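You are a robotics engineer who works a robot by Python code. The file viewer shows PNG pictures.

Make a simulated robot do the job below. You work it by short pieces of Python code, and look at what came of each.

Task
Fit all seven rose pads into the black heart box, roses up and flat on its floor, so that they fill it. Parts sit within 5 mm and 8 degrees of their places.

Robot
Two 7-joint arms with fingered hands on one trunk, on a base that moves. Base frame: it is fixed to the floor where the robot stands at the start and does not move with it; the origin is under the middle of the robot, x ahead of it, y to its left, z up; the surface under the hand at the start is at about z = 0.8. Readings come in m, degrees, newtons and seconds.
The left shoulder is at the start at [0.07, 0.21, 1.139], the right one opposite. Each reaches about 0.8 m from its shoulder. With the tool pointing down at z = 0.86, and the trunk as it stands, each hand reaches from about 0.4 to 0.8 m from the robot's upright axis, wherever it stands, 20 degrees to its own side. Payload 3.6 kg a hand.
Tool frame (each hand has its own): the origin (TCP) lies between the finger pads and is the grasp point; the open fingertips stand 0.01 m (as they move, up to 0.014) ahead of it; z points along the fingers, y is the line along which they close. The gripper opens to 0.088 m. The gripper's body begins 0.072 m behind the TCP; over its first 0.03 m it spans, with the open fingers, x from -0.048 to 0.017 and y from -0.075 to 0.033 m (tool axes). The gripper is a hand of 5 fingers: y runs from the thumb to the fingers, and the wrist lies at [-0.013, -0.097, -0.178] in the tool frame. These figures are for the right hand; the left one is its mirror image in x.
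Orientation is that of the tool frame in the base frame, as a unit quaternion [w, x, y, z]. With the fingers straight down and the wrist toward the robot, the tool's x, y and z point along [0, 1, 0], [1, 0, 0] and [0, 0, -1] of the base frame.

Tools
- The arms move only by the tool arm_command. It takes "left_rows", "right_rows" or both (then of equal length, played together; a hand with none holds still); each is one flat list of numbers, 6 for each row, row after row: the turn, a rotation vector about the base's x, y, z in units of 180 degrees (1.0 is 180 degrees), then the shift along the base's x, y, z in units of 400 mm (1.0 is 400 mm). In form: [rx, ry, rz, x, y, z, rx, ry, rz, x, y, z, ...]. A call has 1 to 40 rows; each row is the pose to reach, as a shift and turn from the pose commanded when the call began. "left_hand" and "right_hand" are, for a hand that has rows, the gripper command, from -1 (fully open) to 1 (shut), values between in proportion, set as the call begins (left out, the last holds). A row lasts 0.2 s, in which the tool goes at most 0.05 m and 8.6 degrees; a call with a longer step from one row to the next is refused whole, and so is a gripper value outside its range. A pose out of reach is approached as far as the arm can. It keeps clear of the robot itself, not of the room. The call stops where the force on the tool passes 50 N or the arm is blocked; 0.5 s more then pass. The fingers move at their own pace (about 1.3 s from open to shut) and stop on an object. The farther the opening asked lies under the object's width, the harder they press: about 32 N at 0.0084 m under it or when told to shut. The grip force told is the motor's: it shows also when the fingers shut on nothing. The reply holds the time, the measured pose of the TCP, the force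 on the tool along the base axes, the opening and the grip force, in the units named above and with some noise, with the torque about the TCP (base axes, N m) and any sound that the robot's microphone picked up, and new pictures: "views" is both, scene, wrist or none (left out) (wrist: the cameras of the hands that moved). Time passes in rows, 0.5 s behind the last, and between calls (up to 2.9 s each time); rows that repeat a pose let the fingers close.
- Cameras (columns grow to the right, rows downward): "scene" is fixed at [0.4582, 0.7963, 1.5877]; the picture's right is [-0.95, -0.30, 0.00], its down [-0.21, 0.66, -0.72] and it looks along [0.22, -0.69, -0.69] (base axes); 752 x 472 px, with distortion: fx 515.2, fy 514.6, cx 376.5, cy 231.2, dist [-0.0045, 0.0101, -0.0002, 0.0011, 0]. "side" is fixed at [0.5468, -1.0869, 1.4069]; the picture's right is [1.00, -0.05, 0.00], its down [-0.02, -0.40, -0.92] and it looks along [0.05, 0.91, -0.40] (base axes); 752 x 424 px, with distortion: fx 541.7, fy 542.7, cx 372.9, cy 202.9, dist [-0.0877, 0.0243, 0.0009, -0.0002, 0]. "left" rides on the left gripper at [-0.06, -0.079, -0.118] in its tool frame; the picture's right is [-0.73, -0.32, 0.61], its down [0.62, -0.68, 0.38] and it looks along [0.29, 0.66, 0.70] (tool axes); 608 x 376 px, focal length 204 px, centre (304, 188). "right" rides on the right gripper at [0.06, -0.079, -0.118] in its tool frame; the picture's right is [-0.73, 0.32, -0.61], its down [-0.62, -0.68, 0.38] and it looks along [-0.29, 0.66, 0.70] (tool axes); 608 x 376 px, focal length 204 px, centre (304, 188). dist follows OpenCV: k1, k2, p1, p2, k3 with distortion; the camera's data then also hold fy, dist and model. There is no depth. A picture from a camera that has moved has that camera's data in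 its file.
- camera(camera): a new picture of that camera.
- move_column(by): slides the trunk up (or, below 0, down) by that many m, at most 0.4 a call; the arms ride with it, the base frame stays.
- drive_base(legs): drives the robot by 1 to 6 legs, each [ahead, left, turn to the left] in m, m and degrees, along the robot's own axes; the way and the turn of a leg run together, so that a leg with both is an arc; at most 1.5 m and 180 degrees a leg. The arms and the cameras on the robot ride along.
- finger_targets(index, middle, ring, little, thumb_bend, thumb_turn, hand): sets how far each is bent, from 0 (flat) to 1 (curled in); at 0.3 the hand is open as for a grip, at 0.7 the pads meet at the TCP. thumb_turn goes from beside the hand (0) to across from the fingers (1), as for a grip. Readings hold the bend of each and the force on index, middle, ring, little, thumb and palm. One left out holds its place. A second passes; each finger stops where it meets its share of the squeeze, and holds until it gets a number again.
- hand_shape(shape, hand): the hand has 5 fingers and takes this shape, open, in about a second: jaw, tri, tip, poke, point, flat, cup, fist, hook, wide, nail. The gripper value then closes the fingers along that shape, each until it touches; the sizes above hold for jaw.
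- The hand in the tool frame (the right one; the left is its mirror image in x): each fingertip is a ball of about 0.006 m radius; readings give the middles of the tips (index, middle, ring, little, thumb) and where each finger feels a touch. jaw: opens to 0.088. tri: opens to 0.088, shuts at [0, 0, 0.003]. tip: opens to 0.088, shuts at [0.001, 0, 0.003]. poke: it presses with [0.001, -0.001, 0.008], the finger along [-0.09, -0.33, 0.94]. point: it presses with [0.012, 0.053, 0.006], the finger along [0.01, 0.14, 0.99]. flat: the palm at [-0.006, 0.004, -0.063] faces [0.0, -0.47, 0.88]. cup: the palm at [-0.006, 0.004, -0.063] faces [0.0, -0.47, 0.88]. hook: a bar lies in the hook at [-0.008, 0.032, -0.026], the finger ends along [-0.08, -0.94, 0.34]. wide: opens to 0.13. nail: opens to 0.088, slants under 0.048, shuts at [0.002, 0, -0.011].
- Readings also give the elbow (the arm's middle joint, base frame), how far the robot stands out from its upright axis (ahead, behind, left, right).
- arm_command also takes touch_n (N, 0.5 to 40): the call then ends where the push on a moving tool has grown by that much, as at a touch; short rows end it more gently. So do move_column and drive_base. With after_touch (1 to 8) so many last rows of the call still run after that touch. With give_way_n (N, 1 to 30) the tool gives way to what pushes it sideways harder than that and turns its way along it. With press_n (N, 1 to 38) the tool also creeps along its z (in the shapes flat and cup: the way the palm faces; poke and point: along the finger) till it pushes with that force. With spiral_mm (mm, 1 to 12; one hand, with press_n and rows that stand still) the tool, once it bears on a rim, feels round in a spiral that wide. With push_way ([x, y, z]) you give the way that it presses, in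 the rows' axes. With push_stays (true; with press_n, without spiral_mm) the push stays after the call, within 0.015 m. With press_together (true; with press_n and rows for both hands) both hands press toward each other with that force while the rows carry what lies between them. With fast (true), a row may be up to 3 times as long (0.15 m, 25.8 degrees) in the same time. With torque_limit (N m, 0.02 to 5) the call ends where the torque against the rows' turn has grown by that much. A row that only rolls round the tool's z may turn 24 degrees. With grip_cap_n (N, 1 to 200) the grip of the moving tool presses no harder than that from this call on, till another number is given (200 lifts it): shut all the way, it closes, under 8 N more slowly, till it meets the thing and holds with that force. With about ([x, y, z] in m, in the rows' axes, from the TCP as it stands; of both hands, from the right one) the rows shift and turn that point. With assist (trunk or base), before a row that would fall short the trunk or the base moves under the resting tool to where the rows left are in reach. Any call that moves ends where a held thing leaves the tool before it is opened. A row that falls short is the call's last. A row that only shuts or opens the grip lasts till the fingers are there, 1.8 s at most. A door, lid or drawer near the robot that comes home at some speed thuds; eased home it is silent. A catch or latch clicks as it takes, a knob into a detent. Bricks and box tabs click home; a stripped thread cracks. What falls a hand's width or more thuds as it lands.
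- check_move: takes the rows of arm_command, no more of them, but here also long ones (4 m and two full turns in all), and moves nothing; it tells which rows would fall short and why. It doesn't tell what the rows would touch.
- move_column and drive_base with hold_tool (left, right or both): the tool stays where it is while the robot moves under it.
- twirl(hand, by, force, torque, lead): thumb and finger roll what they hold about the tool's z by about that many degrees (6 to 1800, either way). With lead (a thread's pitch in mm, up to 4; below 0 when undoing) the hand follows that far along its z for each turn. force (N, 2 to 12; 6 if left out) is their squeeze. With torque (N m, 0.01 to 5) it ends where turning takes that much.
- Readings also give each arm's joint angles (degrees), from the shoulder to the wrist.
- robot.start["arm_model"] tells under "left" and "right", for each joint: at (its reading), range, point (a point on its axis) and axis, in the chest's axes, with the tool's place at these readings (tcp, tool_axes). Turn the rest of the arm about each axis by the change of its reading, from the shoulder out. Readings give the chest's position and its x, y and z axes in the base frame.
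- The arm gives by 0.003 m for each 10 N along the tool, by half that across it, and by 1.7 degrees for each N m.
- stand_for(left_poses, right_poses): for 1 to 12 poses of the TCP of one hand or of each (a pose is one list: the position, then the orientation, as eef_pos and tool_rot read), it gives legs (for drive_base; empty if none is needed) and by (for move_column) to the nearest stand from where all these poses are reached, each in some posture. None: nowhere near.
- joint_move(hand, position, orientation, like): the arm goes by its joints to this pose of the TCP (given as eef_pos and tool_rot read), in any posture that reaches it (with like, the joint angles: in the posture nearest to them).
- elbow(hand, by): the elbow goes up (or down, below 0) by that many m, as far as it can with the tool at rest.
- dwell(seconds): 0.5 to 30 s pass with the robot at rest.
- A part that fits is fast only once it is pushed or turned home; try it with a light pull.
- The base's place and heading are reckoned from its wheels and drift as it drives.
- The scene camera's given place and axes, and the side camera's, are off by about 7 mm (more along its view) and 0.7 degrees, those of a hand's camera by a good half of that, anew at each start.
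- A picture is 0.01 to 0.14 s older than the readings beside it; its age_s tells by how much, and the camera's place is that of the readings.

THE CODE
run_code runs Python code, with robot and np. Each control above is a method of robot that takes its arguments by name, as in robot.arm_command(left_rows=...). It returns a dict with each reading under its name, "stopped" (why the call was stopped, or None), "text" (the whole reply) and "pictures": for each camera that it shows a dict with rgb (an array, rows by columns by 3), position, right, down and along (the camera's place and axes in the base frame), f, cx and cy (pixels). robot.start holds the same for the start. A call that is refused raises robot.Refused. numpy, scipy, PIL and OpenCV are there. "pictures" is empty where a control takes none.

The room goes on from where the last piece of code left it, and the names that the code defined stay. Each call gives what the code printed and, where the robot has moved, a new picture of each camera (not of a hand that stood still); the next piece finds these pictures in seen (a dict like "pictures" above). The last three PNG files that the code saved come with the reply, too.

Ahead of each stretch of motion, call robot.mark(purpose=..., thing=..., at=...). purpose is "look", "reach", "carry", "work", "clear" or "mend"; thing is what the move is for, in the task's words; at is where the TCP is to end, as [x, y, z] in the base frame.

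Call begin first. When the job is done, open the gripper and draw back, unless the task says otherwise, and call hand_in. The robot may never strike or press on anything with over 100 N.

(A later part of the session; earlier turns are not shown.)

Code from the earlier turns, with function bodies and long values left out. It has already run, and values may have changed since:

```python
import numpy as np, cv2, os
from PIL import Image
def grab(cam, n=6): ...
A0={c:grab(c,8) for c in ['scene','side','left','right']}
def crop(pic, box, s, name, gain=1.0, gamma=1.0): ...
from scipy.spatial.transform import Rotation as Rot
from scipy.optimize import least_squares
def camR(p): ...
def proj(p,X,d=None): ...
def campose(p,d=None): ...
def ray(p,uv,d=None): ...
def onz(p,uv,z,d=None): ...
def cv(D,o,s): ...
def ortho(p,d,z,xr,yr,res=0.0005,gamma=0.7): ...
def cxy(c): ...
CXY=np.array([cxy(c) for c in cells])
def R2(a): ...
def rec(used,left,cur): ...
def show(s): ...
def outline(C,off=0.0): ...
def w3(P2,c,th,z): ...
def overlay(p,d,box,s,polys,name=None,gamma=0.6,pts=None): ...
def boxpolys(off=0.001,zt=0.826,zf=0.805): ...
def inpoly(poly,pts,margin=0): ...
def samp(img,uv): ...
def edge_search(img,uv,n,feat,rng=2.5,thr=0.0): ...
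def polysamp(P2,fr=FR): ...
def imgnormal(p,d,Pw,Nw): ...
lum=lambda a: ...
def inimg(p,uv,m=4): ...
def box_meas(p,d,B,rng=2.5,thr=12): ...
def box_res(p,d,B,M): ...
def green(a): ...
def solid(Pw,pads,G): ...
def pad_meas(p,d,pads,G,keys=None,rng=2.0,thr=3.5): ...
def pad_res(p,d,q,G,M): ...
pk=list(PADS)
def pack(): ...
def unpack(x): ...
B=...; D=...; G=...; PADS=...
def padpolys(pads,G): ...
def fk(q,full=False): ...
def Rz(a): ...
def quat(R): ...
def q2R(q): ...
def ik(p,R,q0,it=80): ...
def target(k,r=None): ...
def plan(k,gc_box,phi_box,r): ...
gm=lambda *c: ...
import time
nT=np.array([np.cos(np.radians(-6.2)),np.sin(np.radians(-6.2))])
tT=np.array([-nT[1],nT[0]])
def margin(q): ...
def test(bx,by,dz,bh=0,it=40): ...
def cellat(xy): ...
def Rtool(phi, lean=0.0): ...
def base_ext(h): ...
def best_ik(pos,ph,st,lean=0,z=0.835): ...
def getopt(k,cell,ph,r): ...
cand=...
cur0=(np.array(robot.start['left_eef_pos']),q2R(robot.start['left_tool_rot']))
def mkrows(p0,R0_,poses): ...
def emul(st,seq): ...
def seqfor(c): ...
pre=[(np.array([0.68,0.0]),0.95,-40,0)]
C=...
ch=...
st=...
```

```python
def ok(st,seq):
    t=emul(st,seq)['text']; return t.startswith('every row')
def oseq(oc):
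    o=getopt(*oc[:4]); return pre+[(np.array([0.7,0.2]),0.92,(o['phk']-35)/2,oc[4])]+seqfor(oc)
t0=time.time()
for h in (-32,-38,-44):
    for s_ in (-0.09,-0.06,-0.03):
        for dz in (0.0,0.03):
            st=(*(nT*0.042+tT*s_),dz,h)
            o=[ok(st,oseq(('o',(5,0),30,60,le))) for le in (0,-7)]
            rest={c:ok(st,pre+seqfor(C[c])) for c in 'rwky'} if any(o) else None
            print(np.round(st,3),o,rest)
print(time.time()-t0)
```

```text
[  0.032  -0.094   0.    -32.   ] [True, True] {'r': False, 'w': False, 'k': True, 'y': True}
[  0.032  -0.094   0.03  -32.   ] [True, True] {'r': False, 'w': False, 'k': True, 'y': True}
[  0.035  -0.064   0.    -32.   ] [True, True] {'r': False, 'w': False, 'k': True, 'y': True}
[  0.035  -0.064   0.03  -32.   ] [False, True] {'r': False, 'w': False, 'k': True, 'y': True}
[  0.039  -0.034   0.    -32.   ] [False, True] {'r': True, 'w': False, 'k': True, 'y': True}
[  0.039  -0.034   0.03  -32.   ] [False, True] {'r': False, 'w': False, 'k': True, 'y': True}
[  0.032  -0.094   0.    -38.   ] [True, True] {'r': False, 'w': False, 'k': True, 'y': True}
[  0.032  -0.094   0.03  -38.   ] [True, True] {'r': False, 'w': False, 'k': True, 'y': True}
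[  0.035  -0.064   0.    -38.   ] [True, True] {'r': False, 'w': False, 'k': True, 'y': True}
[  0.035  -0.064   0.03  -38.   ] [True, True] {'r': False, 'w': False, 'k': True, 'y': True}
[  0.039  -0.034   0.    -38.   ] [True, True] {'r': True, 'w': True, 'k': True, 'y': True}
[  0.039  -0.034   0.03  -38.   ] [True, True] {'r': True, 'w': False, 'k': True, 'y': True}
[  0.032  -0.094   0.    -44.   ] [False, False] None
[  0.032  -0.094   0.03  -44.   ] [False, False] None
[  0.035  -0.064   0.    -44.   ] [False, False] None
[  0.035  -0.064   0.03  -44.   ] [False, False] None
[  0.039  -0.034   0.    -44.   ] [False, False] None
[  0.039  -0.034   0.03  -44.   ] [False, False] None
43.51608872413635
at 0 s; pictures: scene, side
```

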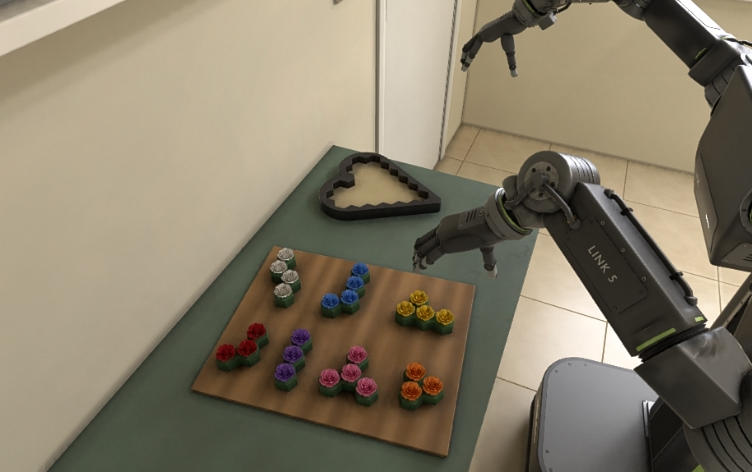

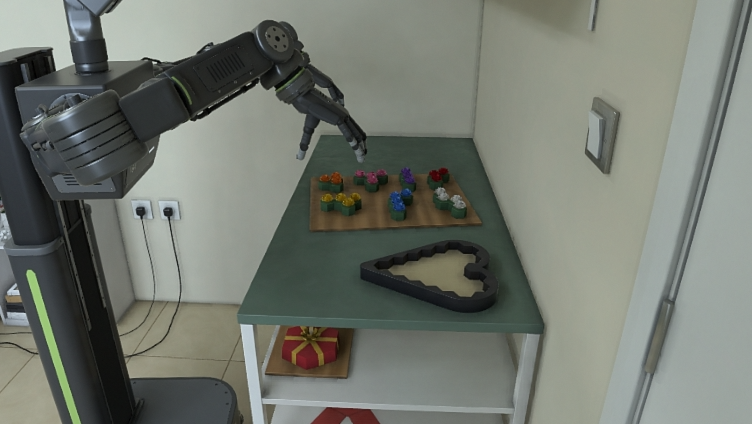

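```python
th=np.radians(-38.5); M=np.array([[np.sin(th),-(1-np.cos(th))],[1-np.cos(th),np.sin(th)]])/th
v=np.linalg.solve(M,np.array([0.043,-0.027])-[0.0049,0.0021]); print(v)
robot.mark(purpose='reach',thing='purple rose pad',at=[0.727,0.370,0.83])
r=robot.drive_base(legs=[[float(v[0]),float(v[1]),-38.6]])
print(r['text'])
if not r['stopped']:
    r=robot.hand_shape(shape='tip',hand='left'); print(r['text'])
last=r
```

```text
[ 0.0464 -0.0152]
t: 2.4
left_eef_pos: [0.6031, -0.1001, 1.0536]
left_tool_rot: [-0.001, 0.898, 0.439, -0.001]
left_ft_force: [-0.3, 0.4, -0.4]
left_ft_torque: [-0.02, -0.01, 0.03]
left_gripper_width: 0.0876
left_grasp_force: 0.2
left_shape: jaw
left_bend: [0.3, 0.3, 0.3, 0.3, 0.3, 0.97]
left_finger forces: [0.0, 0.0, 0.1, 0.1, 0.1, 0.0]
left_fingertips: [[-0.005, 0.0493, 0.0013], [0.0091, 0.0499, 0.0028], [0.0229, 0.0503, -0.0003], [0.0355, 0.0477, -0.0156], [-0.0004, -0.0504, 0.0012]]
left_joint angles: [89.9, 72.7, -71.4, 120.9, 72.1, -80.9, 47.9]
left_elbow: [0.49, 0.2454, 1.1491]
right_eef_pos: [0.3189, -0.5238, 1.106]
right_tool_rot: [-0.001, 0.898, 0.44, -0.001]
right_ft_force: [0.0, 0.5, -0.3]
right_ft_torque: [0.0, 0.02, 0.02]
right_gripper_width: 0.0877
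right_grasp_force: 0.1
right_shape: jaw
right_bend: [0.3, 0.3, 0.3, 0.3, 0.3, 0.97]
right_finger forces: [0.0, 0.0, 0.0, 0.0, 0.0, 0.1]
right_fingertips: [[0.0061, 0.0486, 0.0015], [-0.009, 0.0497, 0.0031], [-0.0223, 0.0498, -0.0003], [-0.0363, 0.048, -0.0155], [-0.0002, -0.05, 0.001]]
right_joint angles: [113.5, 57.0, -91.4, 111.7, -101.6, 81.0, -124.4]
right_elbow: [-0.0439, -0.5371, 1.216]
trunk travel left (down, up): [-0.675, 0.265]
robot x, y, heading: [0.0376, -0.0303, -37.7]
stands out: [0.588, 0.267, 0.565, 0.517]
chest position: [0.0406, -0.0308, 1.1389]
chest axes: [[0.7902, -0.6129, -0.0025], [0.6129, 0.7902, -0.0004], [0.0022, -0.0012, 1.0]]
t: 3.3
left_eef_pos: [0.603, -0.0999, 1.0536]
left_tool_rot: [-0.001, 0.898, 0.439, -0.001]
left_ft_force: [0.2, 0.6, 0.0]
left_ft_torque: [0.01, -0.03, -0.01]
left_gripper_width: 0.0858
left_grasp_force: 0.1
left_shape: tip
left_bend: [0.31, 0.9, 0.92, 0.93, 0.33, 0.97]
left_finger forces: [0.1, 0.1, 0.0, 0.1, 0.0, 0.0]
left_fingertips: [[0.0006, 0.0477, 0.0017], [0.0073, -0.0037, -0.0353], [0.0204, -0.0075, -0.0418], [0.03, -0.0078, -0.0468], [-0.0004, -0.0504, 0.0012]]
left_joint angles: [89.9, 72.7, -71.4, 120.9, 72.1, -80.9, 47.9]
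left_elbow: [0.4904, 0.2467, 1.146]
right_eef_pos: [0.319, -0.5238, 1.1059]
right_tool_rot: [-0.001, 0.897, 0.441, -0.001]
right_ft_force: [-0.8, -0.9, -0.3]
right_ft_torque: [0.01, -0.03, -0.01]
right_gripper_width: 0.0877
right_grasp_force: 0.0
right_shape: jaw
right_bend: [0.3, 0.3, 0.3, 0.3, 0.3, 0.97]
right_finger forces: [0.0, 0.1, 0.0, 0.0, 0.1, 0.1]
right_fingertips: [[0.0061, 0.0486, 0.0015], [-0.009, 0.0497, 0.0031], [-0.0223, 0.0498, -0.0003], [-0.0363, 0.048, -0.0155], [-0.0002, -0.05, 0.001]]
right_joint angles: [113.5, 57.0, -91.4, 111.7, -101.6, 81.0, -124.4]
right_elbow: [-0.0459, -0.5367, 1.2151]
trunk travel left (down, up): [-0.675, 0.265]
robot x, y, heading: [0.0376, -0.0303, -37.7]
stands out: [0.588, 0.267, 0.565, 0.517]
chest position: [0.0404, -0.0308, 1.1389]
chest axes: [[0.7905, -0.6125, -0.0024], [0.6125, 0.7905, -0.0002], [0.0021, -0.0013, 1.0]]
at 3 s; pictures: scene, right, left, side
```

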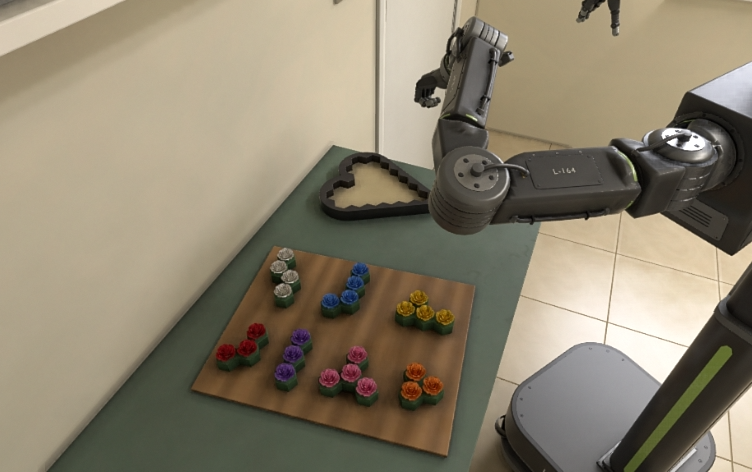

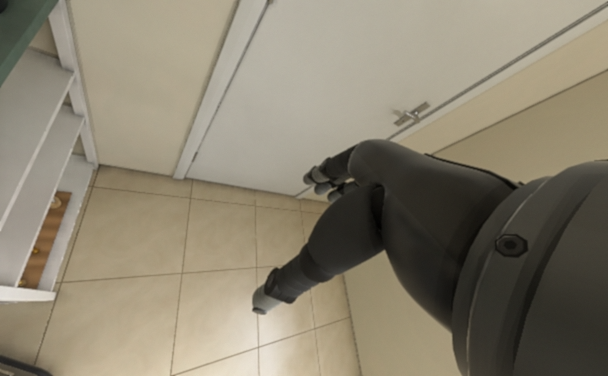

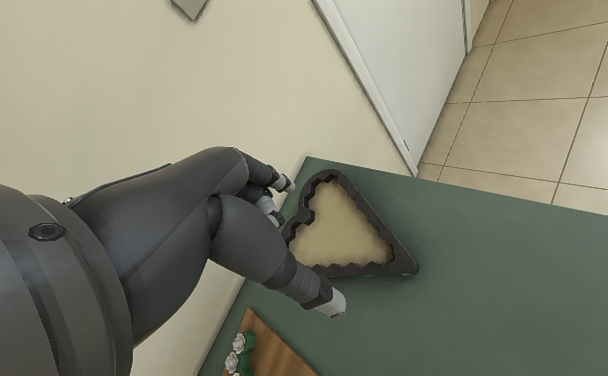

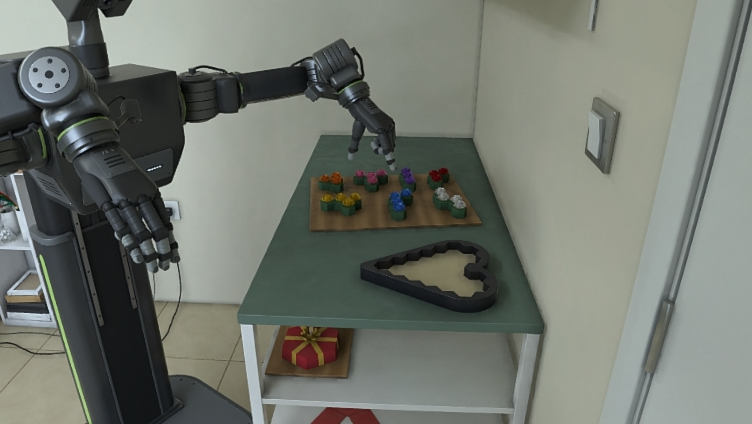

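```python
def tcp(r): return np.array(r['left_eef_pos']),q2R(r['left_tool_rot'])
A1={c:grab(c,5) for c in ['left','side','scene']}
p_,R_=tcp(last)
tips=np.array(last['left_fingertips'])@R_.T+p_
def ln(a,b): return np.array([a,b])@R_.T+p_
polys=[(ln([0.008,-0.06,z],[0.008,0.06,z]),'red') for z in (0,-0.01,-0.02,-0.03)]
overlay(A1['side'],D['side'],(330,90,420,180),12,polys,'a.png',pts=tips)
overlay(A1['left'],D['left'],(220,130,440,340),6,boxpolys(B['off'],B['zt'],B['zf']) if False else [(w3(outline(CXY,B['off']),B['c'],B['th'],B['zt']),'red')],'b.png',pts=tips)
overlay(A1['scene'],D['scene'],(400,55,470,125),12,polys,'c.png',pts=tips)
print({k:v for k,v in A1['left'].items() if k!='rgb'})
print((A1['left']['position']-p_)@R_, R_.T@camR(A1['left']))
```

```text
{'position': array([ 0.5027, -0.1009,  1.17  ]), 'right': array([-0.701 , -0.3756, -0.6062]), 'down': array([-0.1576,  0.9107, -0.3819]), 'along': array([ 0.6956, -0.1722, -0.6975]), 'f': 204.1, 'cx': 304.0, 'cy': 188.0, 'age_s': 0.11}
[-0.0625 -0.0788 -0.1161] [[-0.7264  0.6222  0.292 ]
 [-0.3209 -0.6827  0.6565]
 [ 0.6078  0.3832  0.6955]]
at 3 s; pictures: a.png, b.png, c.png
```

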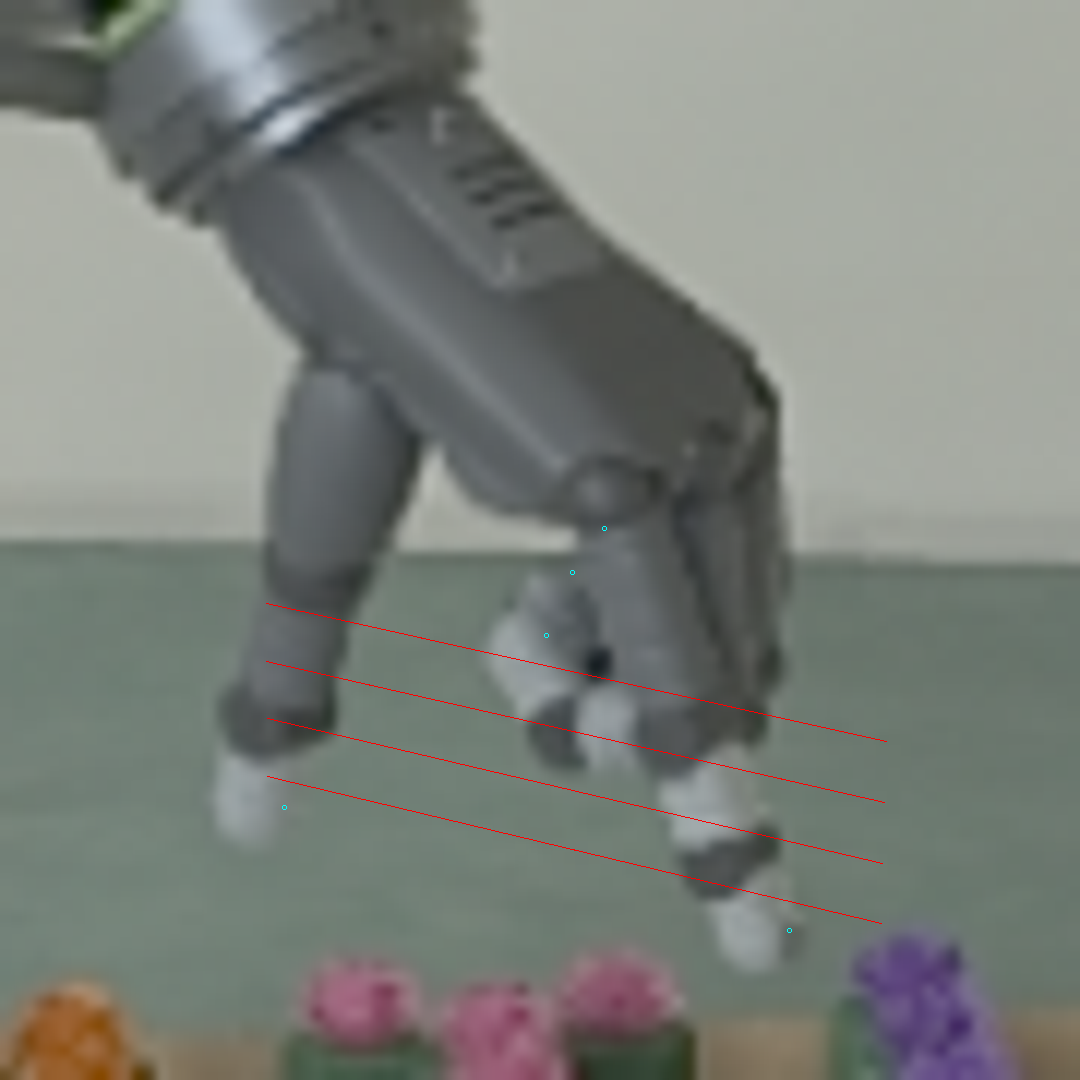

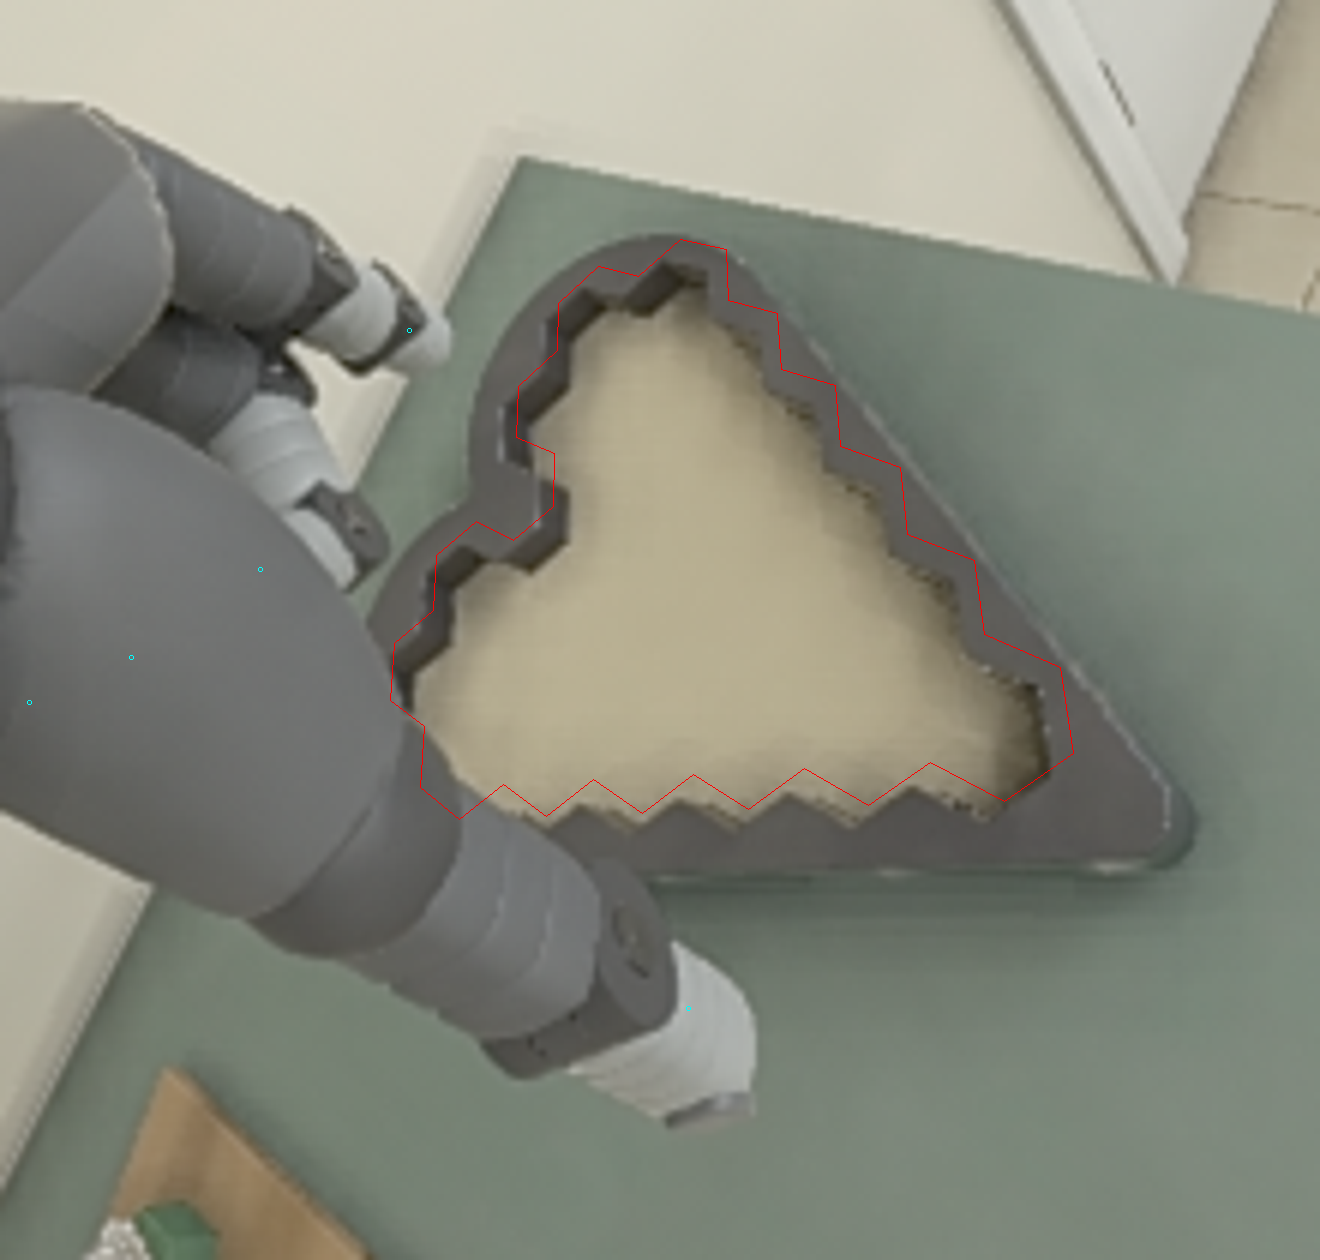

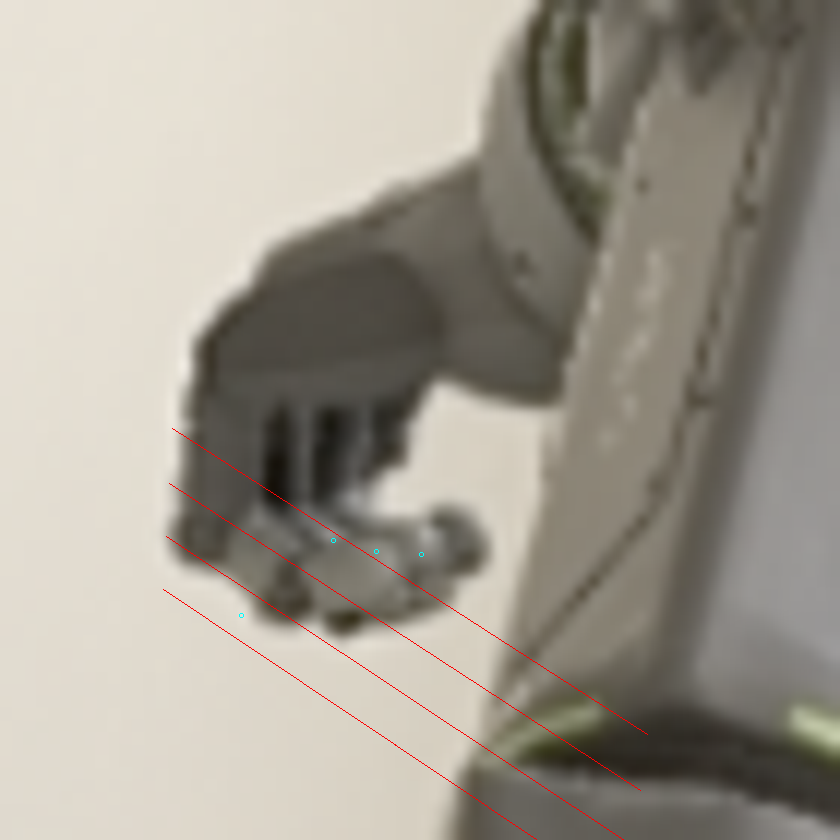

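```python
for i in range(2):
    r=robot.camera(camera='left'); print(r.keys()); print(r['text'][:600]); 
    pc=r['pictures']['left']; print(pc['position'],pc['along'])
print(seen['left']['position'],seen['left']['along'])
```

```text
dict_keys(['stopped', 'text', 'taken', 'pictures'])
taken
[ 0.5027 -0.1009  1.17  ] [ 0.6956 -0.1722 -0.6975]
dict_keys(['stopped', 'text', 'taken', 'pictures'])
taken
[ 0.5027 -0.1009  1.17  ] [ 0.6956 -0.1722 -0.6975]
[ 0.5027 -0.1009  1.17  ] [ 0.6956 -0.1722 -0.6975]
at 3 s; pictures: none, as the robot has not moved
```

```python
TW=np.array([0.,0.,0.,0.])  # S = Rz(a)(W - piv) + piv + t ; (tx,ty,tz,a)
piv=np.array([0.7,0.1,0])
def toS(p,T=None):
    T=TW if T is None else T; return Rz(T[3])@(np.array(p)-piv)+piv+T[:3]
def toW(p,T=None):
    T=TW if T is None else T; return Rz(-T[3])@(np.array(p)-piv-T[:3])+piv
def picS(p,T=None):
    T=TW if T is None else T; q=dict(p); q['position']=toS(p['position'],T); Rr=Rz(T[3])
    for k in('right','down','along'): q[k]=Rr@p[k]
    return q
TW=np.array([-0.003,-0.007,0,0.])
for rng in (4,2.5,2):
    M=box_meas(picS(A1['left']),D['left'],B,rng,thr=10)
    f=lambda x:np.r_[box_res(picS(A1['left'],x),D['left'],B,M)/0.3,x[2]/0.002,x[3]/0.5]
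    s=least_squares(f,TW,loss='soft_l1',x_scale=[1e-3,1e-3,1e-3,0.1]); TW=s.x; print(TW,len(M),np.median(np.abs(s.fun))*0.3)
overlay(picS(A1['left']),D['left'],(220,130,440,376),5,[(w3(outline(CXY,B['off']),B['c'],B['th'],B['zt']),'red'),(w3(outline(CXY,B['off']),B['c'],B['th'],B['zf']),'yellow')]+padpolys({'w':PADS['w']},G),'b.png')
tips=np.array([toS(t) for t in np.array(last['left_fingertips'])@R_.T+p_])
overlay(A1['side'],D['side'],(330,90,420,180),8,[],'a.png',pts=tips)

from scipy.interpolate import PchipInterpolator
def path(way,vmax=0.04,wmax=7.5,nmin=2,ease=True):
    """way: list of (pos,phi,lean) in the robot's frame, first = now. Gives evenly timed poses with eased ends."""
    Wp=np.array([np.r_[w[0],w[1],w[2]] for w in way],float)
    seg=np.maximum(np.linalg.norm(np.diff(Wp[:,:3],axis=0),axis=1)/vmax,np.linalg.norm(np.diff(Wp[:,3:],axis=0),axis=1)/wmax)+1e-6
    u=np.r_[0,np.cumsum(seg)]; f=PchipInterpolator(u,Wp); uu=np.linspace(0,u[-1],400); Q=f(uu)
    c=np.r_[0,np.cumsum(np.maximum(np.linalg.norm(np.diff(Q[:,:3],axis=0),axis=1)/vmax,np.linalg.norm(np.diff(Q[:,3:],axis=0),axis=1)/wmax)+1e-9)]
    L=c[-1]; n=max(nmin,int(np.ceil(L+(2 if ease else 0))))
    sp=np.ones(n)
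    if ease and n>=4: sp[0]=sp[-1]=0.33; sp[1]=sp[-2]=0.7
    cc=np.cumsum(sp)/sp.sum()*L
    return f(np.interp(cc,c,uu))
def state(r):
    p,R=tcp(r); y=R[:,1]; phi=np.degrees(np.arctan2(y[1],y[0])); Lm=Rtool(phi).T@R
    return p,phi,np.degrees(np.arctan2(Lm[0,2],Lm[0,0]))
def rows_for(way,**kw):
    p,R=tcp(last); s0=state(last); Q=path([s0]+list(way),**kw)
    return mkrows(p,R,[(q[:3],Rtool(q[3],q[4])) for q in Q])
def brief(r):
    p,ph,le=state(r); t=np.array(r['left_fingertips'])
    print('t',r['t'],'stop',r['stopped'],'| W',p,'S',toS(p),'phi %.2f lean %.2f'%(ph,le),'roll %.2f'%np.degrees(np.arcsin(tcp(r)[1][2,1])),'| F',r['left_ft_force'],'T',r['left_ft_torque'],'w',r['left_gripper_width'],'grip',r['left_grasp_force'],'ff',r['left_finger forces'])
    print('   tips',t[0],t[4],'q',r['left_joint angles'],'chest z',r['chest position'][2])
    ex=[l for l in r['text'].split('\n') if not l.startswith(('left_','right_','t:','trunk','robot x','stands','chest'))]
    if ex or 'left_touch' in r['text']: print('   ',ex,[l for l in r['text'].split('\n') if 'touch' in l])
def go(way,hand=None,vmax=0.04,wmax=7.5,nmin=2,ease=True,**kw):
    global last
    rows=rows_for(way,vmax=vmax,wmax=wmax,nmin=nmin,ease=ease)
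    if hand is not None: kw['left_hand']=float(hand)
    last=robot.arm_command(left_rows=rows,**kw); brief(last); return last
def chk(way,**kw): 
    rows=rows_for(way,**kw); t=robot.check_move(left_rows=rows)['text'].split('\n')[0]; print(len(rows)//6,t); return t.startswith('every')
def gw(w): return 1-2*w/0.088
def Wp(xy,z,phi,lean=0.0): return (toW(np.r_[xy,z]),phi-TW[3],lean)
o=getopt(*C['p'][:4])
way=[Wp(o['pick']+[-0.02,-0.07],0.925,o['phk']),Wp(o['pick'],0.885,o['phk'])]
chk(way)
for c in ['p','b','y','k','w','r','o']:
    sq=[(np.array([0.68,0.1]),0.95,-40,0)]+seqfor(C[c])
    print(c,robot.check_move(left_rows=mkrows(*tcp(last),[(toW(np.r_[a,z]),Rtool(ph-TW[3],le)) for a,z,ph,le in sq]))['text'].split('\n')[0][:200])
```

```text
[-0.0023 -0.0081  0.0028 -0.6332] 60 0.18204881723342684
[-0.0019 -0.008   0.0024 -0.6764] 57 0.11276505545225626
[-0.0015 -0.0079  0.0022 -0.7201] 55 0.10305860053256057
16 every row is in reach
p every row is in reach
b every row is in reach
y every row is in reach
k every row is in reach
w every row is in reach
r every row is in reach
o left hand would fall short: row 4, 5, 6 (row 4: joint 2, 5 at its end (1 is at the shoulder); short by 0.059 m and 5.0 degrees; another posture of the arm reaches the last pose; with assist the robot
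at 3 s; pictures: scene, side, b.png, a.png
```

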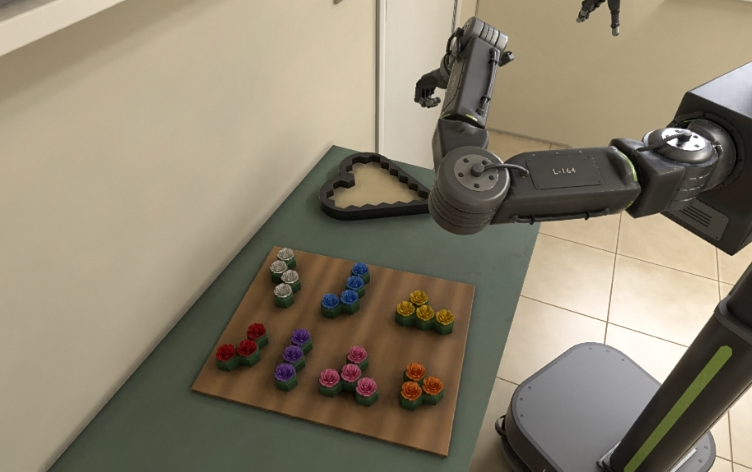

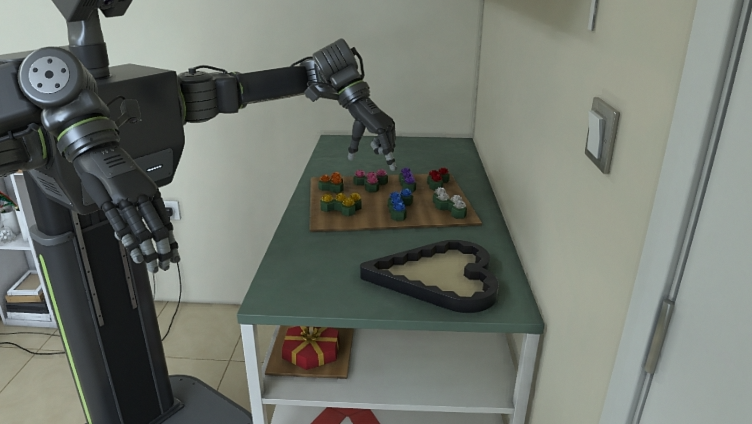

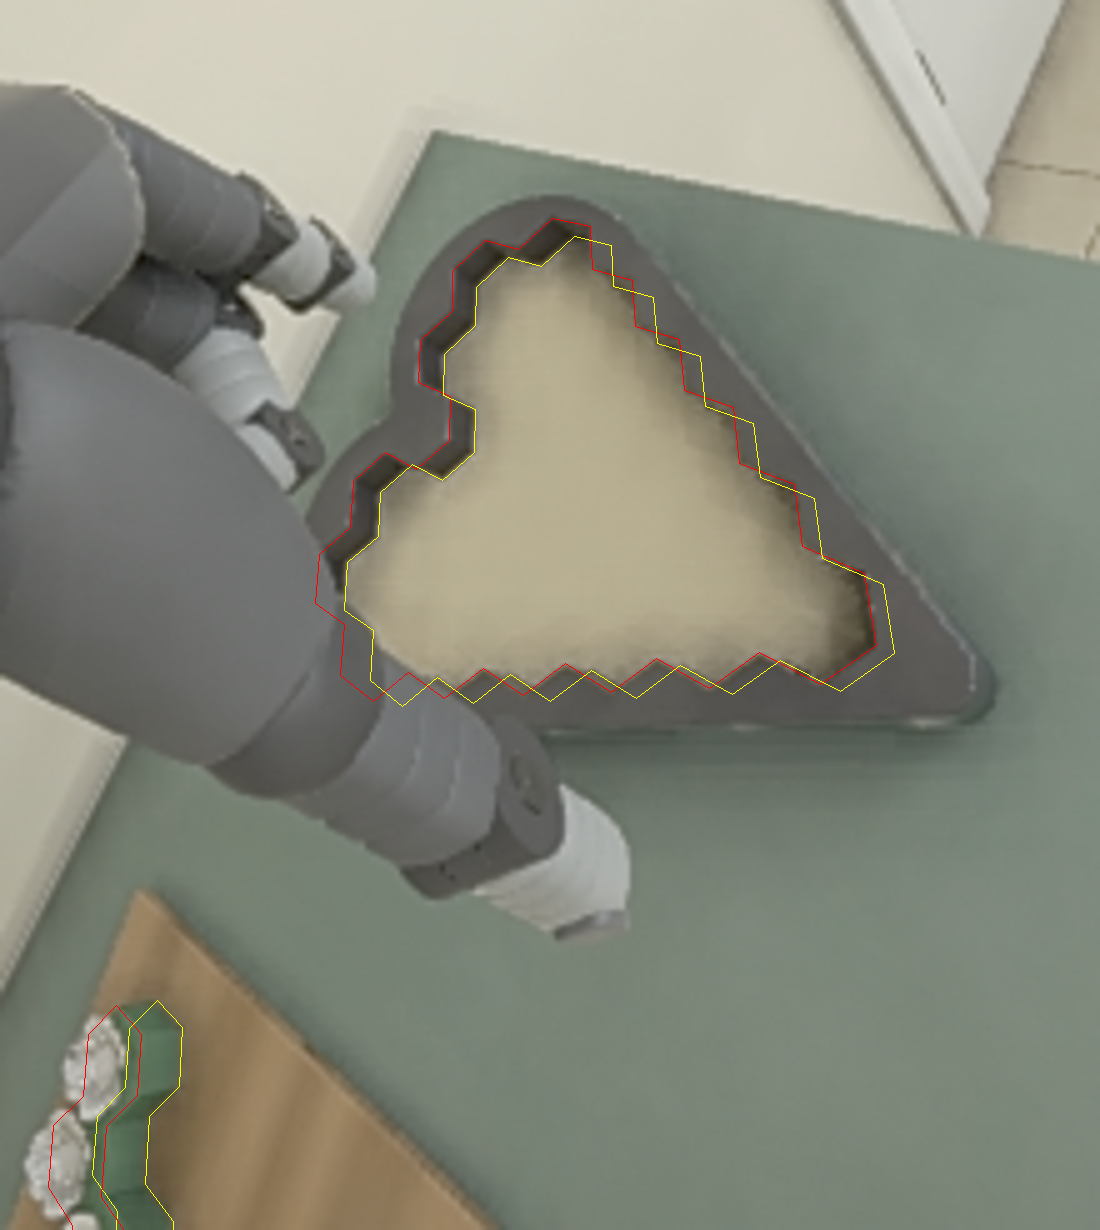

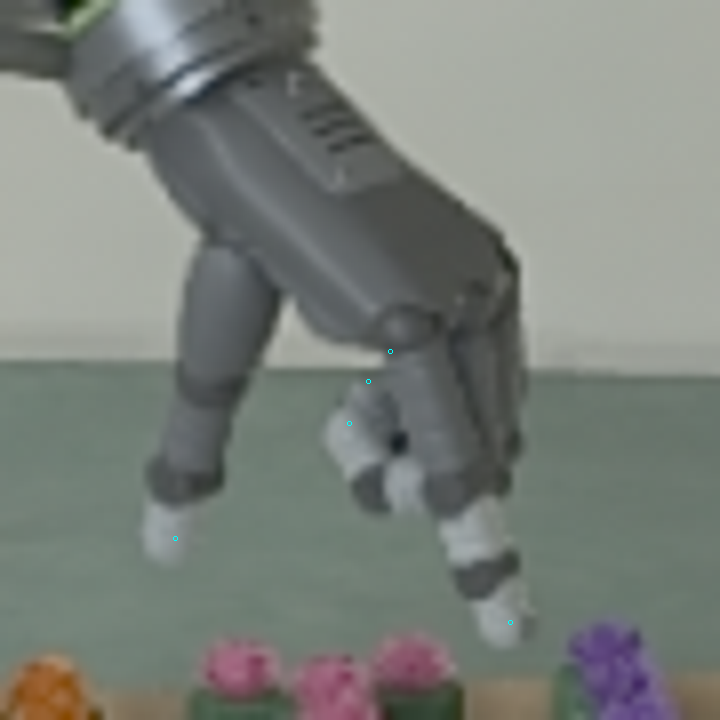

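```python
robot.mark(purpose='reach',thing='purple rose pad',at=[float(x) for x in toW(np.r_[o['pick'],0.834])])
r=go(way,hand=gw(0.050),views='wrist')
pc=r['pictures']['left']; p_,R_=tcp(r); print((pc['position']-p_)@R_)
V=[]   # stored hand-camera views
def look(tag,n=4):
    p=grab('left',n); p['tag']=tag; p['tcp']=tcp(last); p['tips']=np.array(last['left_fingertips']); V.append(p); return p
A1['left']['tag']='start'; V.append(A1['left'])
pv=look('p_hover'); print((pv['position']-p_)@R_)
overlay(picS(pv),D['left'],(150,0,608,376),3,padpolys(PADS,G),'a.png',pts=np.array([toS(t) for t in pv['tips']@R_.T+p_]))
```

```text
t 7.7 stop None | W [0.7252 0.3782 0.8837] S [0.7272 0.3699 0.8859] phi -27.33 lean 0.16 roll -0.04 | F [-1.0, -0.3, -1.3] T [0.02, 0.01, -0.02] w 0.0495 grip 0.0 ff [0.0, 0.0, 0.0, 0.0, 0.0, 0.0]
   tips [0.0001 0.0309 0.0033] [ 0.0002 -0.0325  0.0032] q [96.2, 105.9, -109.6, 61.1, 122.1, -48.6, -47.6] chest z 1.1399
    ["left joints allow a turn about the tool's z of: [20.0, -100.0]"] []
[-0.0614 -0.0805 -0.1179]
[-0.0614 -0.0805 -0.1179]
at 8 s; pictures: scene, left, side, a.png
```

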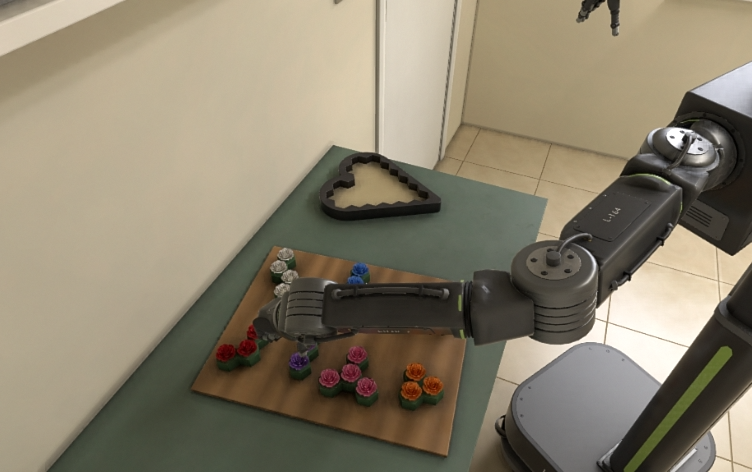

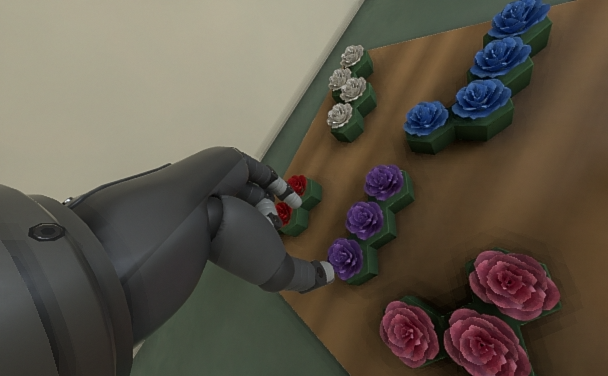

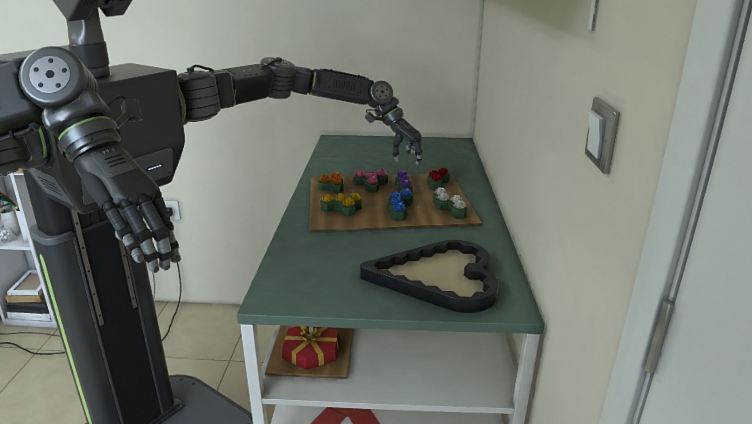

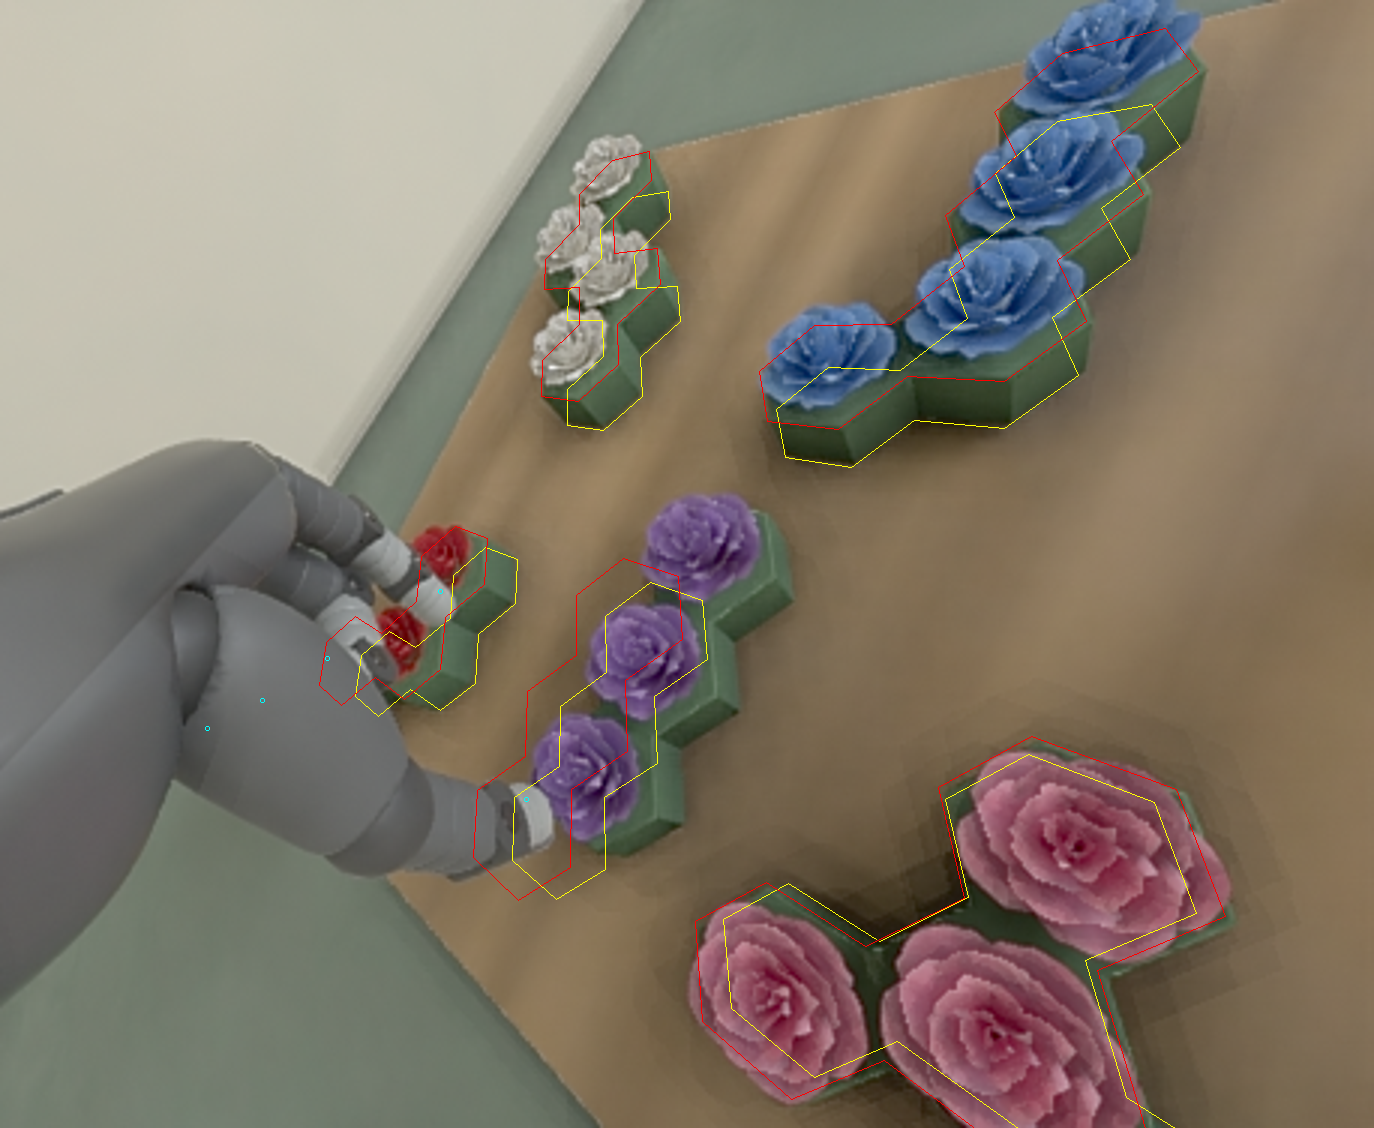

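```python
A2={c:grab(c,5) for c in ['side','scene']}
a=crop(A0['scene'],(180,230,490,470),3,None); b=crop(A2['scene'],(180,230,490,470),3,None)
Image.fromarray(np.hstack([a,b])).save('b.png')
ps=picS(pv)
uv=np.array([150,0])+np.array([(703,545),(643,657),(585,773)])/3
Q=onz(ps,uv,G['zr'],D['left']); print(Q)
PADS0={k:dict(v) for k,v in PADS.items()}
PADS['p']=dict(c=Q.mean(0)[:2],th=np.degrees(np.arctan2(*(Q[2]-Q[0])[1::-1]))-90); print(PADS['p'])
def fit_pad(k,views,pads,rngs=(5,3,2),thr=2.0):
    for rng in rngs:
        Ms=[pad_meas(p,d,pads,G,[k],rng,thr)[k] for p,d in views]
        f=lambda x:np.concatenate([pad_res(p,d,dict(pads[k],c=x[:2],th=x[2]),G,M) for (p,d),M in zip(views,Ms)])/0.3
        s=least_squares(f,np.r_[pads[k]['c'],pads[k]['th']],loss='cauchy',x_scale=[1e-3,1e-3,1]); pads[k]=dict(pads[k],c=s.x[:2],th=s.x[2])
    return pads[k],[len(M) for M in Ms],np.median(np.abs(s.fun))*0.3
for k in 'pwbrk':
    t=dict(PADS); q=fit_pad(k,[(ps,D['left'])],t); print(k,q,'shift',q[0]['c']-PADS0[k]['c'])
    if k=='p': PADS['p']=t['p']
for k in pk:
    t=dict(PADS); q=fit_pad(k,[(A2['side'],D['side']),(A2['scene'],D['scene'])],t,rngs=(2,2),thr=3.5); print('fixed',k,q,'shift',q[0]['c']-PADS0[k]['c'])
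overlay(ps,D['left'],(150,0,608,376),3,padpolys(PADS,G),'a.png')
```

```text
[[0.7122 0.3072 0.8408]
 [0.7122 0.3437 0.8408]
 [0.7111 0.3802 0.8408]]
{'c': array([0.7118, 0.3437]), 'th': np.float64(0.8609425462773714)}
p ({'c': array([0.7124, 0.3437]), 'th': np.float64(1.0436312754157608)}, [22], np.float64(0.19100113548887226)) shift [-0.0144 -0.0264]
w ({'c': array([0.8193, 0.2024]), 'th': np.float64(2.195232163196371)}, [26], np.float64(0.15081566694866966)) shift [ 0.0006 -0.0011]
b ({'c': array([0.6849, 0.2017]), 'th': np.float64(1.812642063195489)}, [25], np.float64(0.260354794423839)) shift [-0.0008 -0.0011]
r ({'c': array([0.8174, 0.3769]), 'th': np.float64(2.3017423329382183)}, [17], np.float64(0.1351832144311468)) shift [0.0009 0.0001]
numpy/_core/fromnumeric.py:3860: RuntimeWarning: Mean of empty slice.
  return _methods._mean(a, axis=axis, dtype=dtype,
numpy/_core/_methods.py:144: RuntimeWarning: invalid value encountered in scalar divide
  ret = ret.dtype.type(ret / rcount)
k ({'c': array([0.514 , 0.3256]), 'th': np.float64(-53.57359203578206)}, [0], np.float64(nan)) shift [-0.1075 -0.0495]
fixed w ({'c': array([0.8189, 0.2035]), 'th': np.float64(1.8546059799406736)}, [27, 4], np.float64(0.09004412771035969)) shift [ 0.0002 -0.0001]
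fixed b ({'c': array([0.6857, 0.2029]), 'th': np.float64(2.0075090160474085)}, [26, 5], np.float64(0.1034844954714266)) shift [-0.0001  0.    ]
fixed y ({'c': array([0.5387, 0.211 ]), 'th': np.float64(32.478785600593724)}, [23, 6], np.float64(0.08652834050336464)) shift [ 0.0004 -0.0005]
fixed r ({'c': array([0.8166, 0.3771]), 'th': np.float64(2.2829418585573547)}, [17, 17], np.float64(0.08700599928148707)) shift [0.0001 0.0002]
fixed p ({'c': array([0.7123, 0.3439]), 'th': np.float64(0.5934539961682932)}, [9, 18], np.float64(0.14223621391194596)) shift [-0.0144 -0.0262]
fixed k ({'c': array([0.6216, 0.3752]), 'th': np.float64(2.265507141532099)}, [30, 21], np.float64(0.10628935899229833)) shift [-0.      0.0001]
fixed o ({'c': array([0.5099, 0.3586]), 'th': np.float64(2.3147765289212363)}, [16, 21], np.float64(0.10265449579812687)) shift [ 0.0001 -0.0003]
at 8 s; pictures: b.png, a.png
```

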